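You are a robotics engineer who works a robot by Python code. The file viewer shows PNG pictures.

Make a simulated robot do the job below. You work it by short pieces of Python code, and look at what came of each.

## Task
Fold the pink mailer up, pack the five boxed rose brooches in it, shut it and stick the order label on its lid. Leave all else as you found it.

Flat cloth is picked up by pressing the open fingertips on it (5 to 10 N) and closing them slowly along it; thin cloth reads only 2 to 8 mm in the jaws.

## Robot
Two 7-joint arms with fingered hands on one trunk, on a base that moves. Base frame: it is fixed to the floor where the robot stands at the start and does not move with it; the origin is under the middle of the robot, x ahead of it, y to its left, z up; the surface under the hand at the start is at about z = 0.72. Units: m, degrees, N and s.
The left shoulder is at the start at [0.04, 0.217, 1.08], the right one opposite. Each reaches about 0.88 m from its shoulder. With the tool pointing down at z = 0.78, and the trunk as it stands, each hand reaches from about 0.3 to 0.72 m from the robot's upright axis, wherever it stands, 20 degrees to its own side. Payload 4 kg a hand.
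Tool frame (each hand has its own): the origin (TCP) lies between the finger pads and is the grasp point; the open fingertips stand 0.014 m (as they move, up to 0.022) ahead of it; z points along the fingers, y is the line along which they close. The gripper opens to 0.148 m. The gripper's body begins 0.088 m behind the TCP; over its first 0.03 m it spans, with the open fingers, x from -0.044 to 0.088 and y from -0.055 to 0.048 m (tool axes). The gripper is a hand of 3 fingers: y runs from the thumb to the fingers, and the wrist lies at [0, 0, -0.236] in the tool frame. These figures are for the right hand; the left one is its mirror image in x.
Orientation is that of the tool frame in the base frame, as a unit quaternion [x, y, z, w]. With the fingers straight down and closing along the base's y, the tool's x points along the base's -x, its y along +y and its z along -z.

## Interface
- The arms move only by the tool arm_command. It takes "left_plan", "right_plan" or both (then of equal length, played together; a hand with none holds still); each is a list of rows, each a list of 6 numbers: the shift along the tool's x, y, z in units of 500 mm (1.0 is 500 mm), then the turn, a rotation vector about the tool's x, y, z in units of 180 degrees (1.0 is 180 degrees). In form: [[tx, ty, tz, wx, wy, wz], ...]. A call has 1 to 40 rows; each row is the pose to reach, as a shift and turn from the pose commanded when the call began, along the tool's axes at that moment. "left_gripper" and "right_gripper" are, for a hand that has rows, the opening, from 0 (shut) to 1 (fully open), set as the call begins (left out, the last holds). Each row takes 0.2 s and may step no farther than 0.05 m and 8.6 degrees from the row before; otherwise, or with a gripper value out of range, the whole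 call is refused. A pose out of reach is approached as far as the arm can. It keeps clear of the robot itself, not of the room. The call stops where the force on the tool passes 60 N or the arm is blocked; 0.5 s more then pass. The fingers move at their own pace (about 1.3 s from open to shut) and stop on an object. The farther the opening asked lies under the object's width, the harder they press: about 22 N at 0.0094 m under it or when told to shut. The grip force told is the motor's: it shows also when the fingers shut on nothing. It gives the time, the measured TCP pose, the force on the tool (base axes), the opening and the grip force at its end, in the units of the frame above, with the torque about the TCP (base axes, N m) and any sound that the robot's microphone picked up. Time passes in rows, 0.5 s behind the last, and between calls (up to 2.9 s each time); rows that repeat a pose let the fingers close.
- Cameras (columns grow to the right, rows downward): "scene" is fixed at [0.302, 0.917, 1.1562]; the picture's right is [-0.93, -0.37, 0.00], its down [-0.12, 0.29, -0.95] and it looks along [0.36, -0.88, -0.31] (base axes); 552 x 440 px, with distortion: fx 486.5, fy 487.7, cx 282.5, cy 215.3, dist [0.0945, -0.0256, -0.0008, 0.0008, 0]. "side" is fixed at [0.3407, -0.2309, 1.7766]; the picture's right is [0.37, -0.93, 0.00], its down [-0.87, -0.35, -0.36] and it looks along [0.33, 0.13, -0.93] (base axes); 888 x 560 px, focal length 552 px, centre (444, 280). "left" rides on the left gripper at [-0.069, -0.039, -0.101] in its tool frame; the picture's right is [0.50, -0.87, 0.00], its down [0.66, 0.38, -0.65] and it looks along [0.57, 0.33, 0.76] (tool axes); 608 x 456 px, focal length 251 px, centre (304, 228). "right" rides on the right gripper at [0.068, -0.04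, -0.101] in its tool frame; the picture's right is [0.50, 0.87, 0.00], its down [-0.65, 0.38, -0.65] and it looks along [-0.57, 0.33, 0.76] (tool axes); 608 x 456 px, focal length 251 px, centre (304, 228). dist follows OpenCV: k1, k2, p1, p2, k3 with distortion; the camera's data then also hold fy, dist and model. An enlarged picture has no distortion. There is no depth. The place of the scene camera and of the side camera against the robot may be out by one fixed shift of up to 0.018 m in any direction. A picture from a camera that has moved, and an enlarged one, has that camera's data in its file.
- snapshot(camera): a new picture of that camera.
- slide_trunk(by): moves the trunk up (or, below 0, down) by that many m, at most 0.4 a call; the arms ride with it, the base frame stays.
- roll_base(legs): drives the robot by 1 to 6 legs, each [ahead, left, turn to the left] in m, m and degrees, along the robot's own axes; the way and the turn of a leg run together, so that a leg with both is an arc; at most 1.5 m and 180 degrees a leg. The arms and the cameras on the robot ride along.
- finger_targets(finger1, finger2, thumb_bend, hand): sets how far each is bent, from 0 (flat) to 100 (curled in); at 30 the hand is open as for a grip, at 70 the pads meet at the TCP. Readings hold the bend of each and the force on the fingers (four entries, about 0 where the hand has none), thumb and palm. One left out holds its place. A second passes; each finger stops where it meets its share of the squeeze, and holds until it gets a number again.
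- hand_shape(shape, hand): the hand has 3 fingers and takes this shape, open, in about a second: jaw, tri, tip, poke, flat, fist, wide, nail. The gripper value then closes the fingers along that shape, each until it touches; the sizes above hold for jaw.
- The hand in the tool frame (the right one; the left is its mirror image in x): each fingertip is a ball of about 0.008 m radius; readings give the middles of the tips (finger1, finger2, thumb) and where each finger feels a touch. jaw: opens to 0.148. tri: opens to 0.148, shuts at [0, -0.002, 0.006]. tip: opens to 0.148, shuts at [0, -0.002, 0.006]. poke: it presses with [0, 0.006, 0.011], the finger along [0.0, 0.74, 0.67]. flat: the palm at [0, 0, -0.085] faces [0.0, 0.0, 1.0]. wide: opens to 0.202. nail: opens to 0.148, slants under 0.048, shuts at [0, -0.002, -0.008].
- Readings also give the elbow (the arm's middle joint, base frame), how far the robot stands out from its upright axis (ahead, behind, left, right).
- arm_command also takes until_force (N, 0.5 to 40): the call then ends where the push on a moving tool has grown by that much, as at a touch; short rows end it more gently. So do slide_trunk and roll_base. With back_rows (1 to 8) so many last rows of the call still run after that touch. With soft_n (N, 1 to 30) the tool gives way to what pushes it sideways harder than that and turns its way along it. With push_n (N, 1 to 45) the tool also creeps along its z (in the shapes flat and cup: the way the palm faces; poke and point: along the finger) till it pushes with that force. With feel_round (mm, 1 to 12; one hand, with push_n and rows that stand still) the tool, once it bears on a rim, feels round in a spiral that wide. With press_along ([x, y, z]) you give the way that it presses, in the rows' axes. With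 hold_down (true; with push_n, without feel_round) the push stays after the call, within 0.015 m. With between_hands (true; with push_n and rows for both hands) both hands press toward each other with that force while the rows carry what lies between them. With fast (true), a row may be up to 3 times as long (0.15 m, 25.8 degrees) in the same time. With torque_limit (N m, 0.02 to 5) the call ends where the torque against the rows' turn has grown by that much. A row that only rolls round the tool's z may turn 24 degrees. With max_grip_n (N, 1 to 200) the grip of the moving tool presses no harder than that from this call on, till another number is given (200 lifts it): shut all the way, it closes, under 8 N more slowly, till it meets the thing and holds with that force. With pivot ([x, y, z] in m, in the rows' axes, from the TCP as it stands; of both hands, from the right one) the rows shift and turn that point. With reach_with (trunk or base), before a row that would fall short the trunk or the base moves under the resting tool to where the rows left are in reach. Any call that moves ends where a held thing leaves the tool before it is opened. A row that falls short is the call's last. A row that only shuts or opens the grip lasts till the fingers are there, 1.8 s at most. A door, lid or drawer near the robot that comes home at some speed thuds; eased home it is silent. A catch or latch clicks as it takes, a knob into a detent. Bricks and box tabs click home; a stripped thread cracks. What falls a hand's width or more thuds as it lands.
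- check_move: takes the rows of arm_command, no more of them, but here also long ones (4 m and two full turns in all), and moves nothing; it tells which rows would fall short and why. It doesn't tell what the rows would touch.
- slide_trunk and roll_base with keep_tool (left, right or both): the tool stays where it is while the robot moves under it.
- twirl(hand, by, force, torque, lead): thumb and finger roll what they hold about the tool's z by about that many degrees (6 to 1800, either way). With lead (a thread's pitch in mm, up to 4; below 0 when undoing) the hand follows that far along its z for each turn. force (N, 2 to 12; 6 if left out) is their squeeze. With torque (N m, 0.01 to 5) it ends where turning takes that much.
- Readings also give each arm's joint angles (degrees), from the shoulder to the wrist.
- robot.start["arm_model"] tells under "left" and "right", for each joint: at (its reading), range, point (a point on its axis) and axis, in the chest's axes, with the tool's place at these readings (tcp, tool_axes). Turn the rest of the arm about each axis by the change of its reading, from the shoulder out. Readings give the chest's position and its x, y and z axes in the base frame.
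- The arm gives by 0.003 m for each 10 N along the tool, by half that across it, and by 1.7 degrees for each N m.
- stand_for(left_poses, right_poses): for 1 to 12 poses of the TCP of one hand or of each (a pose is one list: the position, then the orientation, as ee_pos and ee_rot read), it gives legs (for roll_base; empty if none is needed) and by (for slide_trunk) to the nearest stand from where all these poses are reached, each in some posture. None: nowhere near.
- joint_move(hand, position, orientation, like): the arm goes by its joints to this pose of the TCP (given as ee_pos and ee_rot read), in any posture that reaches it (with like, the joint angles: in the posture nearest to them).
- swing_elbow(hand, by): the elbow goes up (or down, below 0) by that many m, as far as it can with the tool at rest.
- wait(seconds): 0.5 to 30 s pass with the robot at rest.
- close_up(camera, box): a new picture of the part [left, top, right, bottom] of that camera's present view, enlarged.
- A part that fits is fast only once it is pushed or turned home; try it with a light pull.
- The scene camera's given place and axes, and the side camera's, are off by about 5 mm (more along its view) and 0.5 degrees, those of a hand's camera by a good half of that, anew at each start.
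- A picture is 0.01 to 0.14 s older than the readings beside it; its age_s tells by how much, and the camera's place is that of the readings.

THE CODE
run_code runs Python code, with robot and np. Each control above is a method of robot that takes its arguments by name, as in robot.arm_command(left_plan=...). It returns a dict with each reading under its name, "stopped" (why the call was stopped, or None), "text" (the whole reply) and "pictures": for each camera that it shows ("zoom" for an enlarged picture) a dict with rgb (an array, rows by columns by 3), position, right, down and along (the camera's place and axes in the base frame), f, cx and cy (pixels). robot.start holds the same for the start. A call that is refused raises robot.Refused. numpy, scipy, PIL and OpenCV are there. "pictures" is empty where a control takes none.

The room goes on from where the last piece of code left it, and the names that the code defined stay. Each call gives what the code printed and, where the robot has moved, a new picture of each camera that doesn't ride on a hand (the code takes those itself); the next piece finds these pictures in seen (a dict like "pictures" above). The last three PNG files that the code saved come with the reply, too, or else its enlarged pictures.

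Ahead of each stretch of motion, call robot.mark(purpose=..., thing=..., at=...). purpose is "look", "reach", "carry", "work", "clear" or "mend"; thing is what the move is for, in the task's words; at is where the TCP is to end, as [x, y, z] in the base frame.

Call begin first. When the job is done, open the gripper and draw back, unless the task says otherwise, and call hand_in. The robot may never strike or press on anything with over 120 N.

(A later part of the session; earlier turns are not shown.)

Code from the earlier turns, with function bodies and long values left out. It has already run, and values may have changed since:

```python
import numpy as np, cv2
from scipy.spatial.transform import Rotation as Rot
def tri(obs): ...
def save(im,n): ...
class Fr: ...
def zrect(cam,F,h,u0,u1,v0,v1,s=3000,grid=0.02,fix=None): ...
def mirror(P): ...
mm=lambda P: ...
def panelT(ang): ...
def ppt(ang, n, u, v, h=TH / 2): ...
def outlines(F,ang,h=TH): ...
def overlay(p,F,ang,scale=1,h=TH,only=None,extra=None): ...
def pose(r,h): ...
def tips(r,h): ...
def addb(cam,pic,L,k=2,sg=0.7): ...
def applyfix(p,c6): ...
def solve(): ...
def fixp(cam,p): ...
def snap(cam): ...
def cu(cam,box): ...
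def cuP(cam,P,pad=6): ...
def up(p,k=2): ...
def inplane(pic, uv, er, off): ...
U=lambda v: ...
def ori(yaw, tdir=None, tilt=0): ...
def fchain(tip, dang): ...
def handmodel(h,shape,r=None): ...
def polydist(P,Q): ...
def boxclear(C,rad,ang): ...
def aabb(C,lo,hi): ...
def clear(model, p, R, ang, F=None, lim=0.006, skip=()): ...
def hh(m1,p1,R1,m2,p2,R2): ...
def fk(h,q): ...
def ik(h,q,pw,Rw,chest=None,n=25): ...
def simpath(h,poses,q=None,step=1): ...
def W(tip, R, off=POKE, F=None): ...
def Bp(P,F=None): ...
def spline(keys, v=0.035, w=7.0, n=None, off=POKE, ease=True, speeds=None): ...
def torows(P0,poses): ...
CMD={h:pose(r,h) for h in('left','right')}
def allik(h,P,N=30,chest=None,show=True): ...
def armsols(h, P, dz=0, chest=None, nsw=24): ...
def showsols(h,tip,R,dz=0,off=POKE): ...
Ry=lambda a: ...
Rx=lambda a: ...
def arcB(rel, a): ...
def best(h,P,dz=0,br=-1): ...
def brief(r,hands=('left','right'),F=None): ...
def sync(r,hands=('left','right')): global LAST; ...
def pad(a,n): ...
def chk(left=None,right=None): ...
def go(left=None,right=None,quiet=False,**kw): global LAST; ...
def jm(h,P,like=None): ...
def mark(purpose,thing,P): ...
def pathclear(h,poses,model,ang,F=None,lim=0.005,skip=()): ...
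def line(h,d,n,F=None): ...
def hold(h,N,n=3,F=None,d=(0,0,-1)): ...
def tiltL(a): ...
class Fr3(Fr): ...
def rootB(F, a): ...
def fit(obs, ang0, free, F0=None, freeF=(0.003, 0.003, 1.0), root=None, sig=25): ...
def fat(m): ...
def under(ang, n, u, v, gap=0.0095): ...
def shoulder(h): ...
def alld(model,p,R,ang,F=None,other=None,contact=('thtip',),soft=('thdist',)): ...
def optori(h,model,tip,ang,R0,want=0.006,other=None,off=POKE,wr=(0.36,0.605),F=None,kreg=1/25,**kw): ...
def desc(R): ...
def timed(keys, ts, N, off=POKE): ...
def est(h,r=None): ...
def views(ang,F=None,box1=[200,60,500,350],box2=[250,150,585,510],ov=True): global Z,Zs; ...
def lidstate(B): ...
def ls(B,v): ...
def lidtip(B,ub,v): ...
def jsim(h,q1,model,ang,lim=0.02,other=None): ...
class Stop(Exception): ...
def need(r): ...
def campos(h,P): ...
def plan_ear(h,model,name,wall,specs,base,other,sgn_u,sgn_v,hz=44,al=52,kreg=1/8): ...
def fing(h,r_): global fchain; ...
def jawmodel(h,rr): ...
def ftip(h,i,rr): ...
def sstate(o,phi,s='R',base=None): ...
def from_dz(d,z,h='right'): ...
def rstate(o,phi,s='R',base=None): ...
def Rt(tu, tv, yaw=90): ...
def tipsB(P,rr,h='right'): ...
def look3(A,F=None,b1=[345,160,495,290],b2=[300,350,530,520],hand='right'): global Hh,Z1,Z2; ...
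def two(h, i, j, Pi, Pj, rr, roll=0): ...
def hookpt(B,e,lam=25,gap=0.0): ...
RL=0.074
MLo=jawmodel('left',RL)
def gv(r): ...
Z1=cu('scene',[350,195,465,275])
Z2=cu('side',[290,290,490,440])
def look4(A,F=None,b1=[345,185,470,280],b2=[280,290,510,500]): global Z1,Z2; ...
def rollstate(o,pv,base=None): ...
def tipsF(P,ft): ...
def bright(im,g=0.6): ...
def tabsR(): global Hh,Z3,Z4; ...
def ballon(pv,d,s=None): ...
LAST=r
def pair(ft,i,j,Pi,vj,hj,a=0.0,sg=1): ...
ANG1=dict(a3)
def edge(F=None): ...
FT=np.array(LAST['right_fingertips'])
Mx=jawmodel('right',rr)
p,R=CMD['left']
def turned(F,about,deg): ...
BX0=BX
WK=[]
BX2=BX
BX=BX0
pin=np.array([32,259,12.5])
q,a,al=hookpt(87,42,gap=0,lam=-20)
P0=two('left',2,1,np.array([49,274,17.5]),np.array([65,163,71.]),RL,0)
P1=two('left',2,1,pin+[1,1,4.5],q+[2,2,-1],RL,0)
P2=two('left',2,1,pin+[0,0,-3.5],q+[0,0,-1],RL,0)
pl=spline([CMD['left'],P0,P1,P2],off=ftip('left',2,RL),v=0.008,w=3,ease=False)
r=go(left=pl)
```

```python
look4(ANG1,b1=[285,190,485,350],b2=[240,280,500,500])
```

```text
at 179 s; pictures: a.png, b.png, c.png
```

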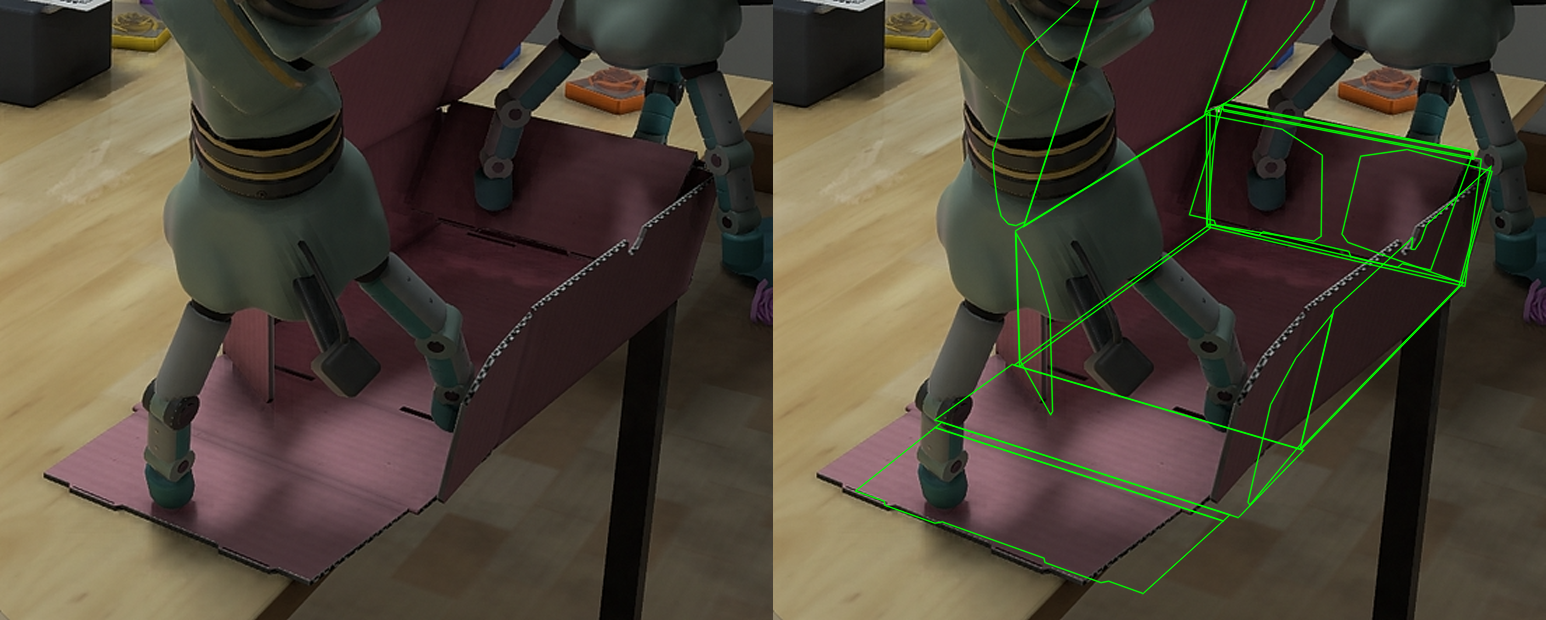

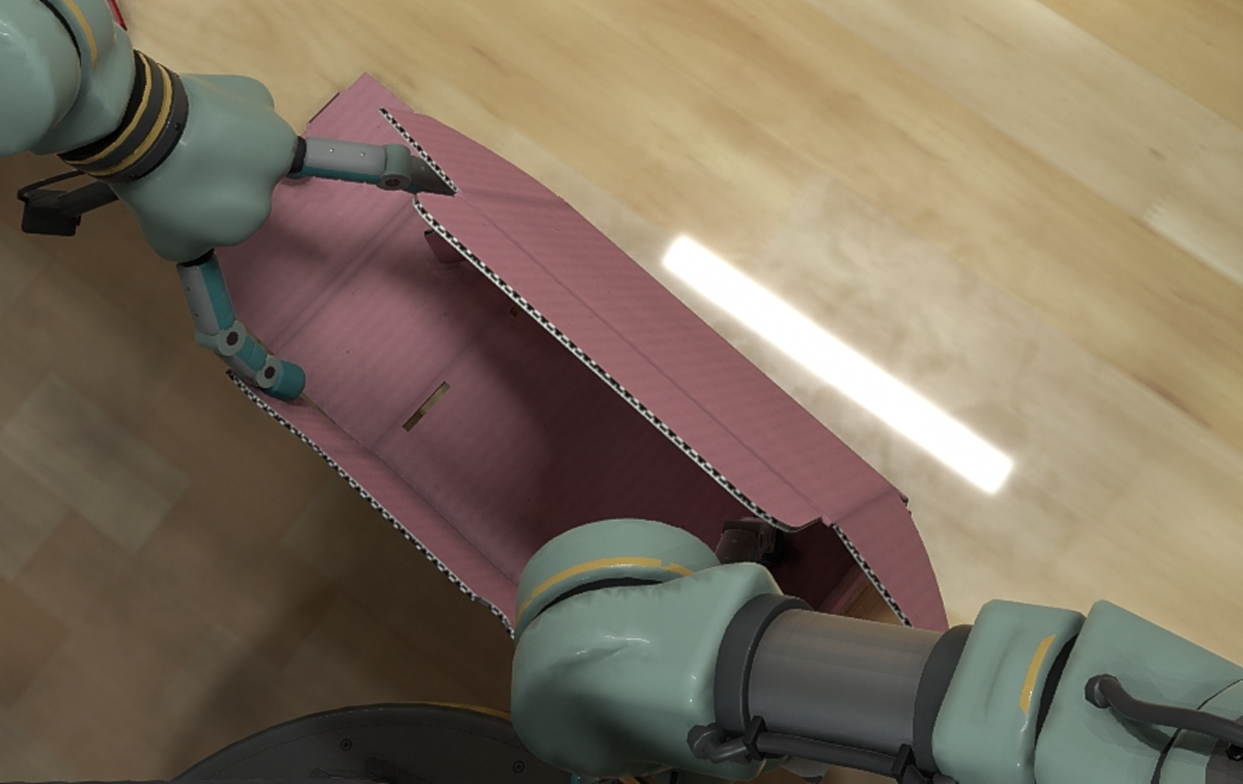

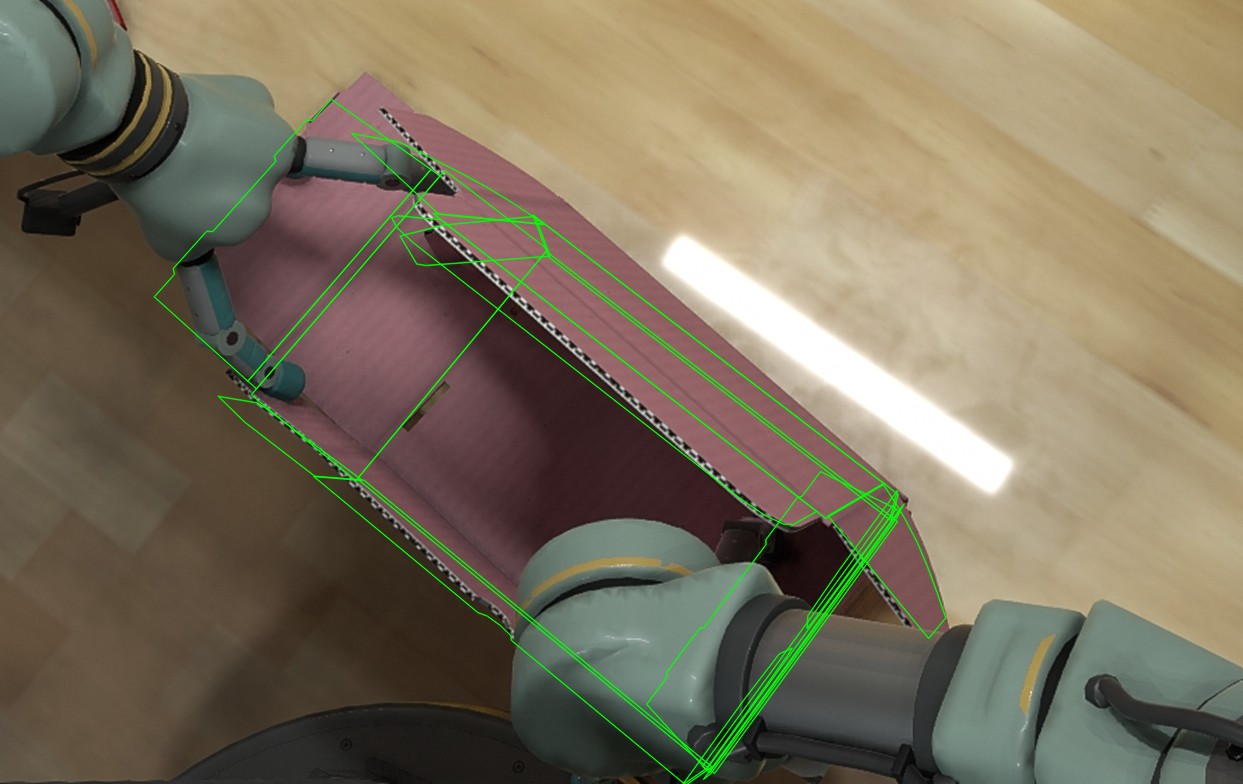

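```python
obs=[(Z2,1.4,'base',-40,113.5,3,426,407),(Z2,1.4,'iL',70.5,273.8,3,364,72),(Z1,1.4,'iL',70.5,273.8,3,45,474),(Z1,1.4,'iL',-70.5,273.8,3,312,581),(Z1,1.4,'F',-150.6,10.5,1.5,626,241),
(Z1,1.4,'iR',73.4,-201.5,0,455,103),(Z1,1.4,'iR',-73.4,-201.5,0,697,153),(Z1,1.4,'B',150,-117,1.5,437,107),(Z2,1.4,'B',150,-117,0,906,499),(Z1,1.4,'iR',25,-273.8,0,490,229),(Z2,1.4,'F',-150.6,10.5,1.5,477,600)]
F_,a3,_=fit(obs,ANG1,['oR','sR','iR','F','B'],freeF=(0.02,0.02,5),sig=8)
BX=F_; ANG1=dict(a3); CMD['right']=est('right'); CMD['left']=est('left')
print('yaw',BX.a,edge()); FT=np.array(LAST['right_fingertips']); print(FT,tipsF(CMD['right'],FT),desc(Bp(CMD['right'])[1]),tipsB(CMD['left'],RL,'left'))
FT=np.array([[0.0694,0.0414,0.0064],[-0.0611,0.0339,0.006],[0.0001,-0.0146,0.0062]])
p,R=Bp(CMD['left']); pinc=(p+R@ftip('left',2,RL))*1000; pin=np.array([pinc[0],pinc[1],12.5])
BX0=BX; WK=[]; LK=[]
for dg,pv,d,th,roll in((2,128,45,(-41,-131,57),-7),(4.3,105,34,(-44,-130,66),-3),(6,None,(-97,96),(-46,-130,68),2),(6.5,None,(-114,97),(-48,-130,68),4)):
    BX=turned(BX0,pin,dg); q,a=ballon(pv or 95,d if pv else 10); a['F']=85; a['B']=87
    vj,hj=(q[1],q[2]) if pv else d
    P=pair(FT,2,1,np.array(th,float),vj,hj,roll); WK.append(P)
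    print(pv,tipsF(P,FT),desc(Bp(P)[1]),clear(Mx,*Bp(P),a,lim=0.003),best('right',P,0,-1),np.linalg.norm(campos('right',P)[:2]).round(3))
    ql,al_,_=hookpt(87,40,gap=0,lam=-15); PL=two('left',2,1,pin+[0,0,-4.5],ql+[0,0,-1],RL,0); LK.append(PL); al_['F']=85
    print('   L',tipsB(PL,RL,'left'),clear(MLo,*Bp(PL),al_,lim=0.004))
BX2=BX; BX=BX0; print(edge(BX2),BX2.a)
ts=[0,4,8,12,16]
ps=timed([CMD['right']]+WK,ts,16,off=FT[2]); pl=timed([CMD['left']]+LK,ts,16,off=ftip('left',2,RL)); print(chk(pl,ps))
```

```text
shift [6.4 0.7 0. ] turn -3.52 {'B': 86.2, 'lid': 20.0, 'fR': 17.5, 'F': 81.4, 'eFR': 90.0, 'eBR': 90.0, 'eFL': -2.5, 'eBL': 42.0, 'oR': 85.9, 'sR': 44.2, 'iR': 102.4} res mm [-0.2, -0.3, 0.3, 0.2, 0.3, -0.8, 0.5, -0.4, 0.3, -0.5, -0.4, -1.7, 1.0, -0.5, 1.4, 1.9, 0.5, -1.1, -0.7, 0.7, -1.1, -1.4]
yaw -18.557012089419924 [-21, -33, -45, -59]
[[ 0.0694  0.0414  0.0064]
 [-0.0631  0.0399  0.0049]
 [ 0.0005 -0.0148  0.0071]] [[-110.7, -87.5, 40.6], [21.1, -75.4, 46.9], [-36.9, -136.0, 50.7]] [96, -71, 9] [[-76, 168, 38], [48, 153, 68], [8, 260, 11]]
128 [[-116.8, -85.7, 45.0], [12.3, -74.2, 62.3], [-41.0, -131.0, 57.0]] [98, -15, 8] {'eFR:thtip': 3.0, 'oR:thdist': 2.4, 'oR:thtip': -0.0, 'iR:f2tip': -0.0} ([67, 39, -107, 124, 78, -96, 41], 20) 0.329
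   L [[-65, 160, 38], [59, 159, 68], [8, 260, 8]] {'eBL:f2dist': 0.4, 'eBL:f2tip': 0.2, 'iL:thdist': 0.4, 'iL:thtip': -4.5, 'table:thdist': 3.4, 'table:thtip': -1.5}
105 [[-113.7, -75.2, 57.1], [14.3, -81.0, 83.3], [-44.0, -130.0, 66.0]] [91, 27, 13] {'eFR:thtip': 2.0, 'oR:thdist': 2.1, 'oR:thtip': -1.0, 'iR:f2tip': -0.3} ([66, 45, -106, 128, 67, -87, 41], 16) 0.336
   L [[-65, 160, 38], [59, 159, 68], [8, 260, 8]] {'eBL:f2dist': 0.4, 'eBL:f2tip': 0.2, 'iL:thdist': 0.4, 'iL:thtip': -4.5, 'table:thdist': 3.4, 'table:thtip': -1.5}
None [[-102.5, -61.3, 63.7], [19.0, -97.0, 96.0], [-46.0, -130.0, 68.0]] [79, 33, 21] {'eFR:thtip': 2.1, 'oR:thdist': 2.4, 'oR:thtip': -0.9} ([64, 50, -107, 130, 54, -80, 52], 14) 0.332
   L [[-65, 160, 38], [59, 159, 68], [8, 260, 8]] {'eBL:f2dist': 0.4, 'eBL:f2tip': 0.2, 'iL:thdist': 0.4, 'iL:thtip': -4.5, 'table:thdist': 3.4, 'table:thtip': -1.5}
None [[-87.0, -49.9, 66.2], [22.7, -114.0, 97.0], [-48.0, -130.0, 68.0]] [65, 23, 22] {'F:f1dist': -4.3, 'F:f1tip': -5.0, 'eFR:thtip': 2.1, 'oR:thdist': 2.1, 'oR:thtip': -0.9} ([64, 48, -107, 130, 54, -86, 68], 14) 0.319
   L [[-65, 160, 38], [59, 159, 68], [8, 260, 8]] {'eBL:f2dist': 0.4, 'eBL:f2tip': 0.2, 'iL:thdist': 0.4, 'iL:thtip': -4.5, 'table:thdist': 3.4, 'table:thtip': -1.5}
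[-64, -62, -60, -58] -12.057012089419924
every row is in reach
left fingertips at the last pose, as now bent (base frame): [[0.421, 0.088, 0.757], [0.542, 0.061, 0.787], [0.513, 0.17, 0.726]]
right fingertips at the last pose, as now bent (base frame): [[0.354, -0.112, 0.786], [0.452, -0.196, 0.819], [0.373, -0.204, 0.784]]
at 179 s; pictures: scene, side
```

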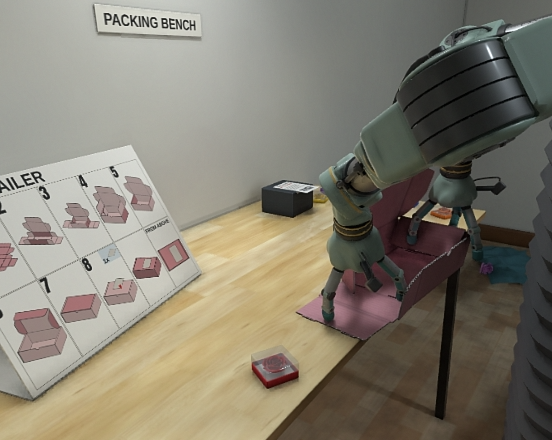

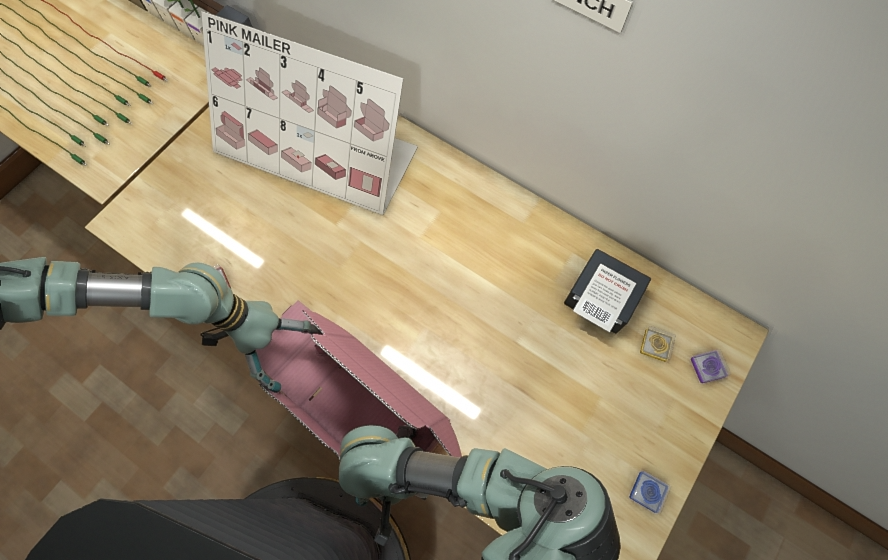

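```python
import re
def gocont(left=None,right=None,**kw):
    n=max(len(left or []),len(right or [])); left=pad(left,n) if left else None; right=pad(right,n) if right else None
    for it in range(4):
        r=go(left,right,quiet=True,**kw)
        m=re.match(r'stopped in row (\d+).*held thing left',r['stopped'] or '')
        if not m: break
        k=int(m.group(1))-1; print('resumed at row',k+1)
        left=left[k:] if left else None; right=right[k:] if right else None
        kw={a:b for a,b in kw.items() if 'gripper' not in a}
    brief(r); return r
mark('reach','pink mailer right wall top',ps[-1]); r=gocont(pl,ps); BX=BX2
print(r['right_bend'],r['right_fingertips'],(BX.l(tips(r,'right'))*1000).round(1),(BX.l(tips(r,'left'))*1000).round(1))
q,A=ballon(97,10); A.update(B=87,F=86); look4(A,b1=[330,175,480,295],b2=[260,280,520,500])
```

```text
t 183.2 stopped: None chest z 1.2249
  left thumb [ 12.3 260.9  13.3] tcp [ 11.  194.   48.4] F [ 0.7 -0.8 12.9] ff [0.5, 0.7, 0.0, 0.0, 13.8, 0.0] q [71, 37, -108, 93, 91, -42, -39] w 0.1319 err 6.8 0.8
  right thumb [  -3.3 -134.5   70.7] tcp [  -0.8 -124.9   78.3] F [-1.7 -3.   0.7] ff [1.8, 1.5, 0.1, 0.0, 2.4, 0.0] q [69, 47, -114, 132, 52, -85, 73] w 0.0737 err 3.4 0.4
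  > left joints allow a turn about the tool's z of: [130.0, -250.0]
  > right joints allow a turn about the tool's z of: [110.0, -260.0]
  + left_touch [[-0.0724, 0.0376, -0.0276], [0.0572, 0.0416, 0.0058], [-0.0047, -0.081, 0.0128]]
  + right_touch [[0.068, 0.0409, 0.0084], [-0.0651, 0.0348, 0.0121], [0.0019, -0.0061, 0.0048]]
[30.0, 35.0, 66.0] [[0.0715, 0.0391, 0.0059], [-0.0615, 0.0364, 0.0051], [0.0009, -0.0117, 0.0044]] [[ -89.2  -54.3   65.6]
 [  23.9 -115.6   99.4]
 [ -47.9 -130.7   70.7]] [[-60.8 158.8  42.4]
 [ 62.6 157.3  73.7]
 [ 12.3 260.4  13.3]]
at 184 s; pictures: scene, side, a.png, b.png, c.png
```

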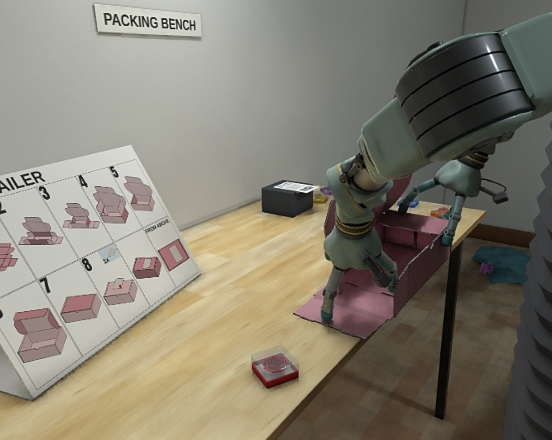

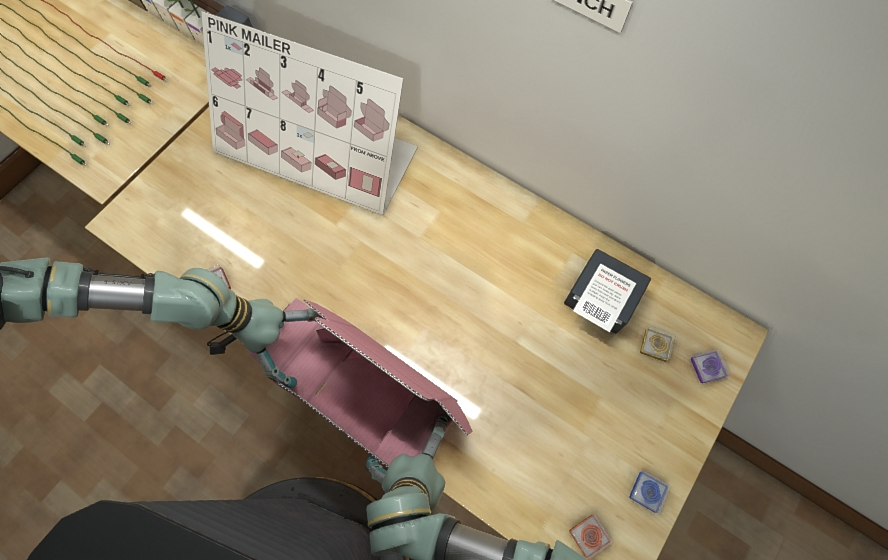

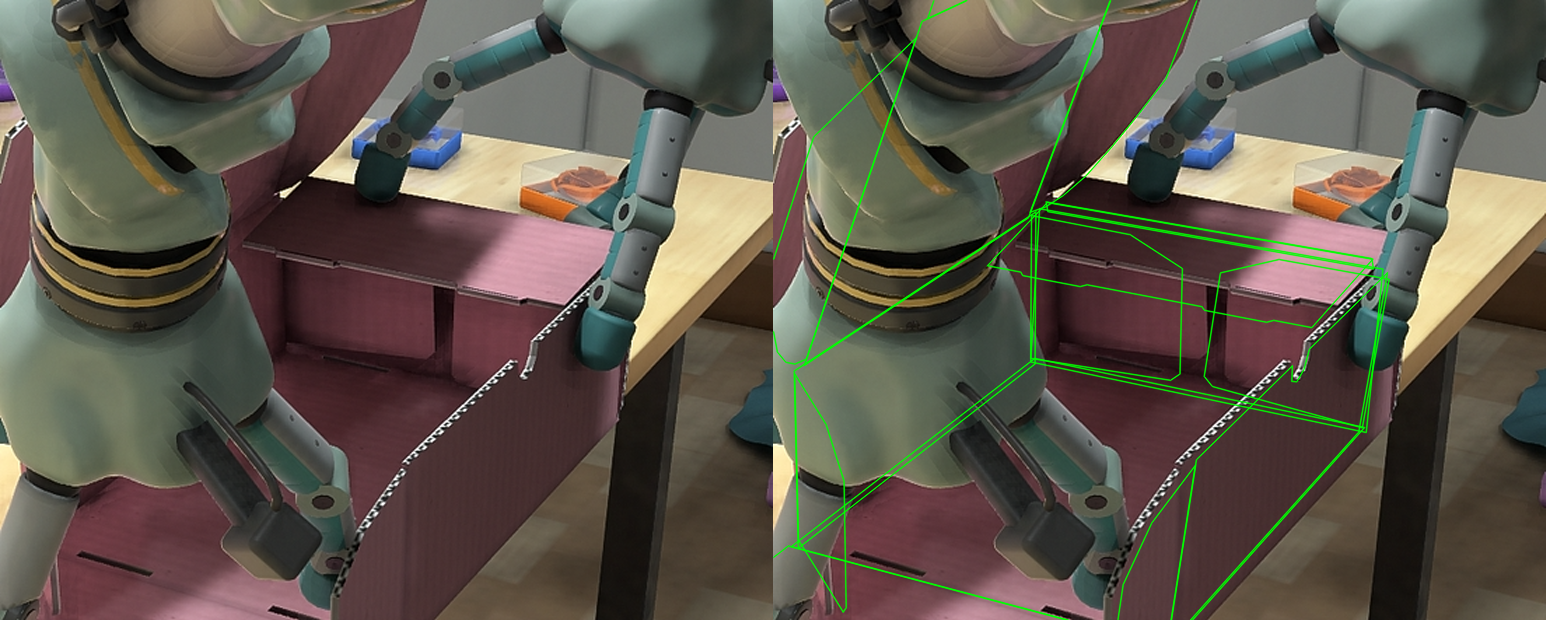

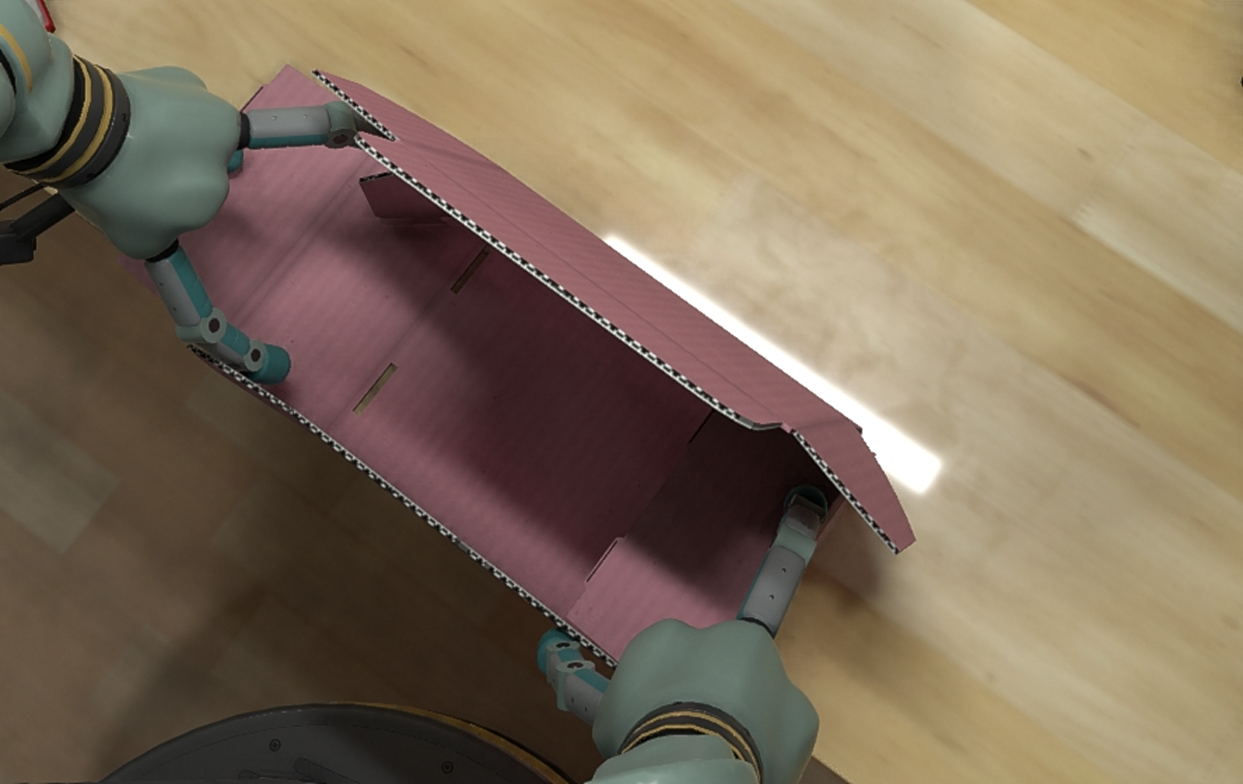

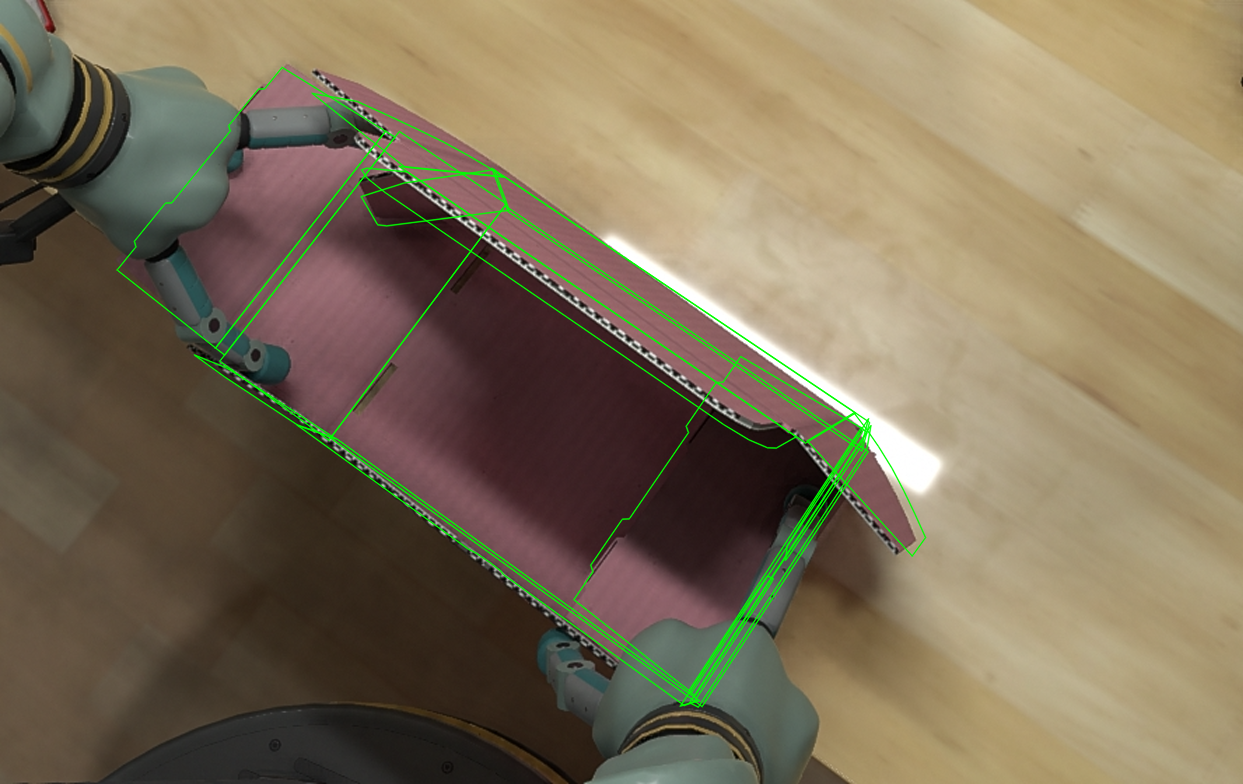

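```python
CMD['right']=est('right'); FT=np.array(LAST['right_fingertips']); T=np.array(tipsF(CMD['right'],FT)); print(T)
p,R=Bp(CMD['right']); R2=Rot.from_euler('z',-1.5,degrees=True).as_matrix()@R
P=W(T[2]+[1,0,-6],R2,FT[2]); ps=timed([CMD['right'],P],[0,3],6,off=FT[2])
mark('work','pink mailer right wall top',P)
r=go(right=ps,push_n=16,hold_down=True,press_along=[float(a) for a in CMD['right'][1].T@np.array([0,0,-1.])])
print(r['right_bend'],r['right_fingertips'],(BX.l(tips(r,'right'))*1000).round(1))
A=rollstate(90,140); A.update(B=85,F=88); look4(A,b1=[330,175,480,295],b2=[260,280,520,500])
```

```text
[[ -88.8  -53.8   65.3]
 [  24.3 -115.2   99. ]
 [ -47.5 -130.2   70.4]]
t 185.5 stopped: None chest z 1.2263
  left thumb [ 13.1 261.   12.7] tcp [  4.1 195.9  46.7] F [-0.8  0.1 13.1] ff [0.2, 0.4, 0.0, 0.0, 13.2, 0.0] q [71, 37, -108, 92, 92, -41, -39] w 0.133 err 5.8 0.7
  right thumb [ -48.  -130.6   49. ] tcp [ -44.6 -120.2   57.5] F [-4.6 -1.8  6.4] ff [2.6, 8.2, 0.1, 0.1, 5.2, 0.0] q [66, 46, -114, 129, 48, -84, 74] w 0.0769 err 0.0 0.0
  > right joints allow a turn about the tool's z of: [170.0, -270.0]
  + left_mean force [0.44, 0.1, 12.98]
  + left_touch [None, [0.0577, 0.0428, 0.0049], [-0.0048, -0.0799, 0.0127]]
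  + right_mean force [-4.16, -0.27, 7.92]
  + right_still pressing with 16
  + right_touch [[0.0693, 0.043, 0.0076], [-0.0668, 0.0379, 0.0105], [0.0023, -0.0069, 0.0049]]
[27.0, 34.0, 66.0] [[0.0738, 0.0411, 0.0049], [-0.0627, 0.0405, 0.0052], [0.0004, -0.0129, 0.005]] [[ -89.7  -49.6   45.5]
 [  26.  -112.6   81.1]
 [ -48.  -130.6   49. ]]
at 186 s; pictures: scene, side, a.png, b.png, c.png
```

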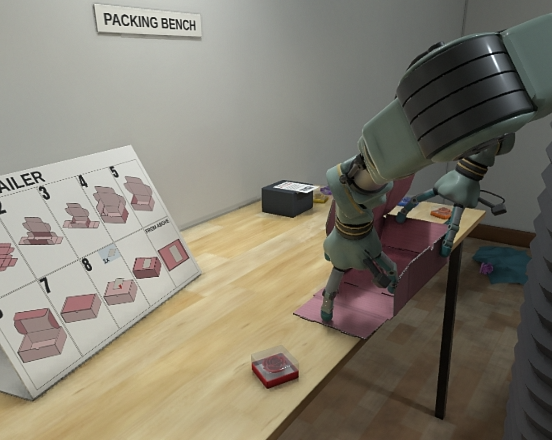

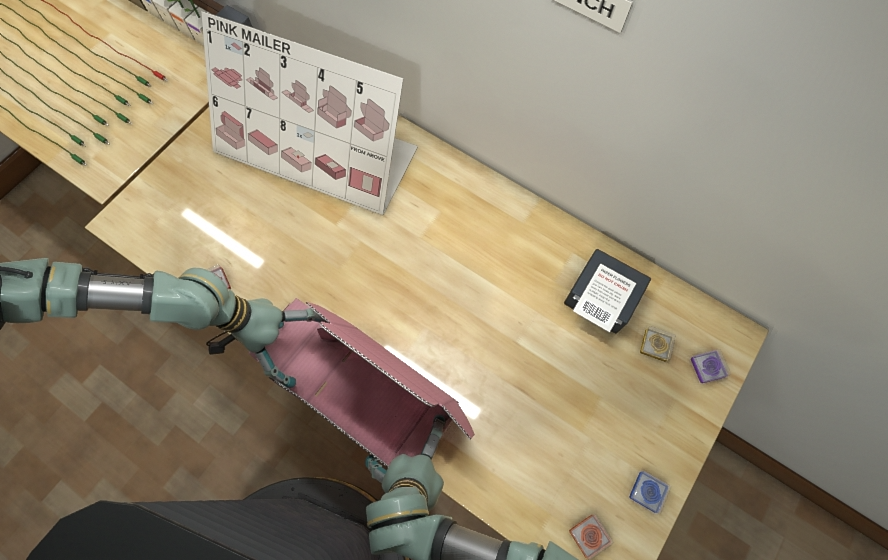

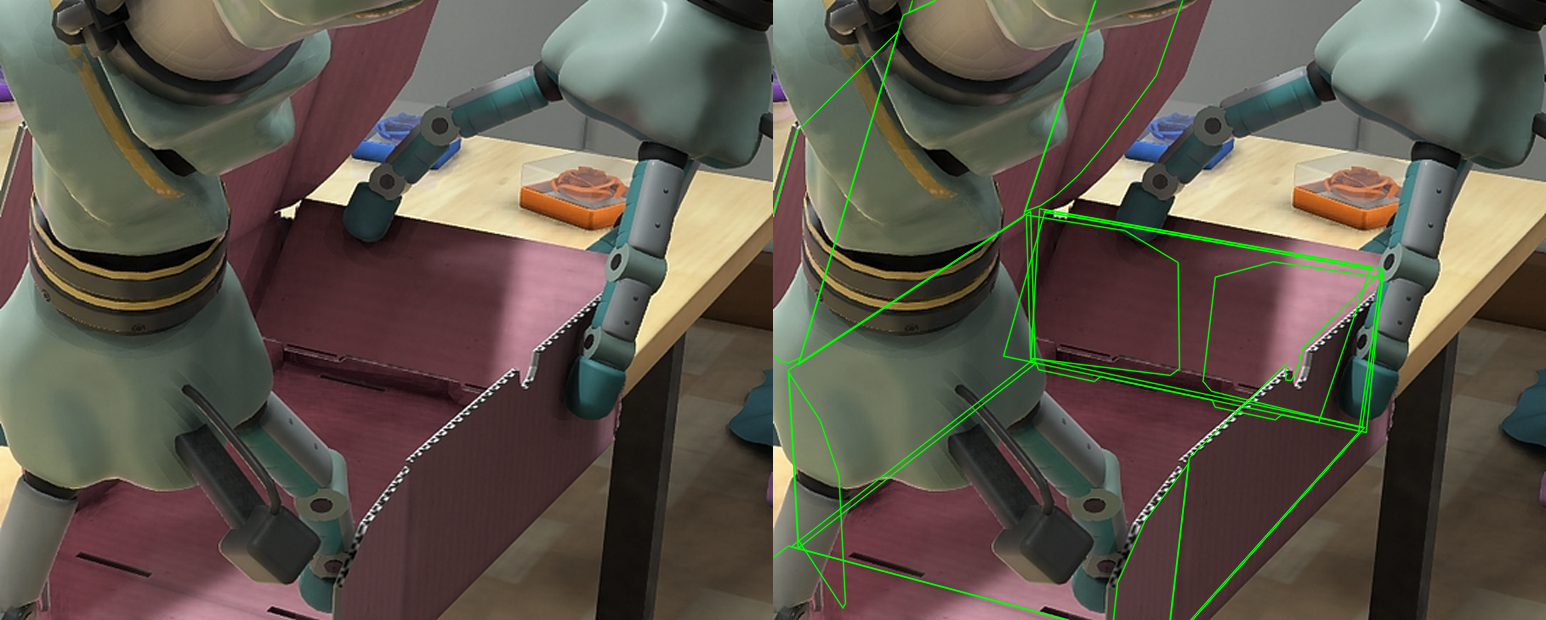

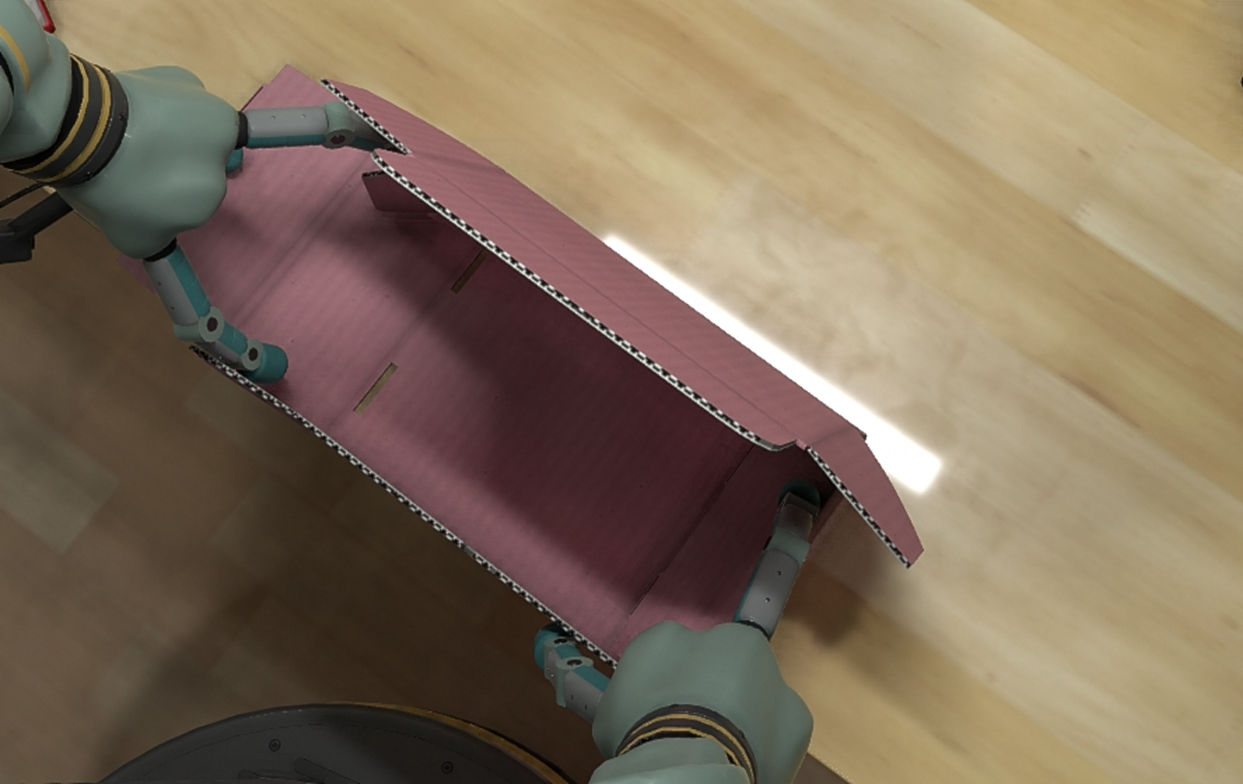

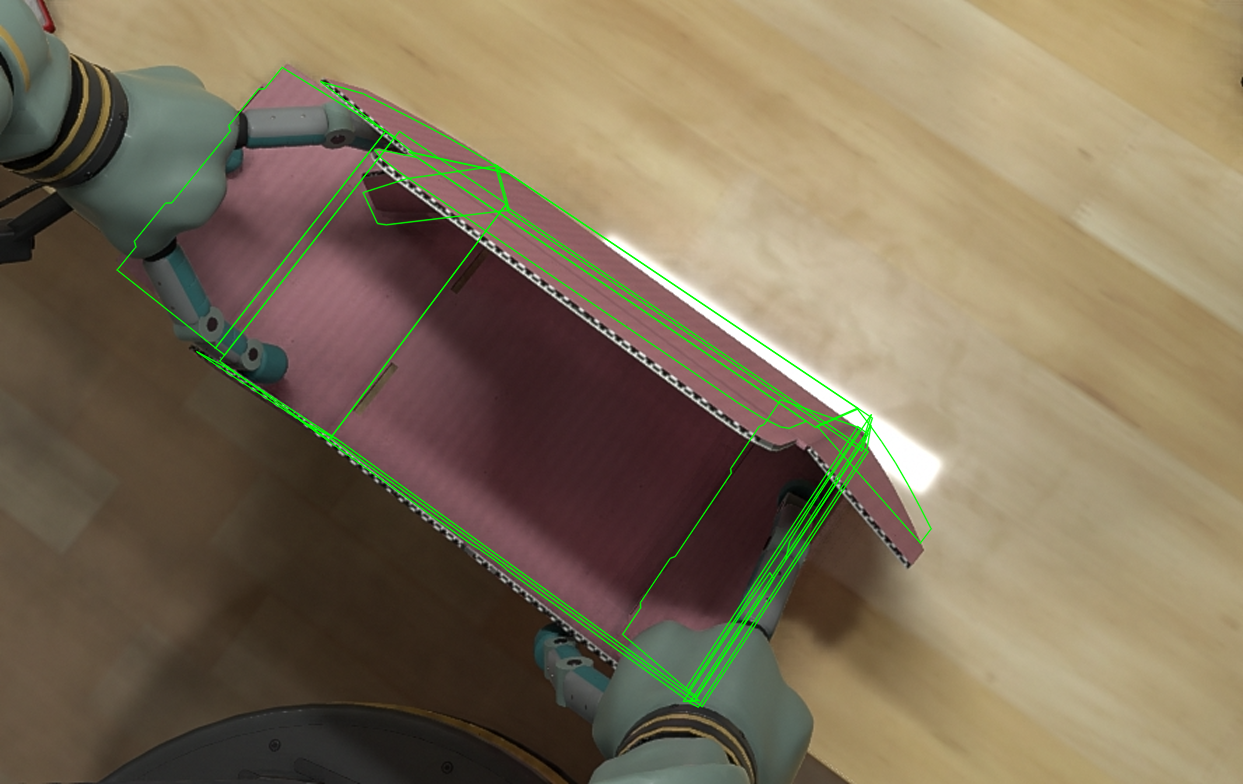

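```python
r=robot.wait(seconds=0.5); LAST=r; brief(r,('right',)); print((BX.l(tips(r,'right'))*1000).round(1))
Hh=snap('right'); Z3=cu('side',[400,390,470,460]); Z1=cu('scene',[372,195,462,265]); Z2=cu('side',[260,280,520,500])
save(np.hstack([bright(up(Z1,1.5),0.8),bright(up(Z3,1.5)[:,250:1050],0.8)[:int(Z1['rgb'].shape[0]*1.5+0.5)] if False else bright(up(Z1,1.5),0.8)[:,:2]]),'a.png'); save(bright(up(Z3,1.4),0.7),'b.png'); save(up(Hh,2),'c.png')
```

```text
t 187.0 stopped: None chest z 1.2262
  right thumb [ -47.6 -131.4   38.6] tcp [ -42.9 -114.9   53.2] F [-2.7  5.6 12. ] ff [3.5, 10.3, 0.0, 0.1, 0.0, 0.0] q [65, 45, -114, 128, 47, -83, 74] w 0.0807 err 7.0 0.9
  + left_mean force [0.6, 0.04, 12.95]
  + left_touch [[-0.0729, 0.038, -0.0261], [0.0577, 0.0421, 0.005], [-0.0053, -0.0791, 0.0127]]
  + right_mean force [-2.97, 4.27, 10.3]
  + right_still pressing with 16
  + right_touch [[0.0686, 0.0421, 0.0077], [-0.0644, 0.0345, 0.0076], None]
[[ -90.3  -44.8   39.8]
 [  27.1 -107.9   78. ]
 [ -47.6 -131.4   38.6]]
at 187 s; pictures: scene, side, a.png, b.png, c.png
```

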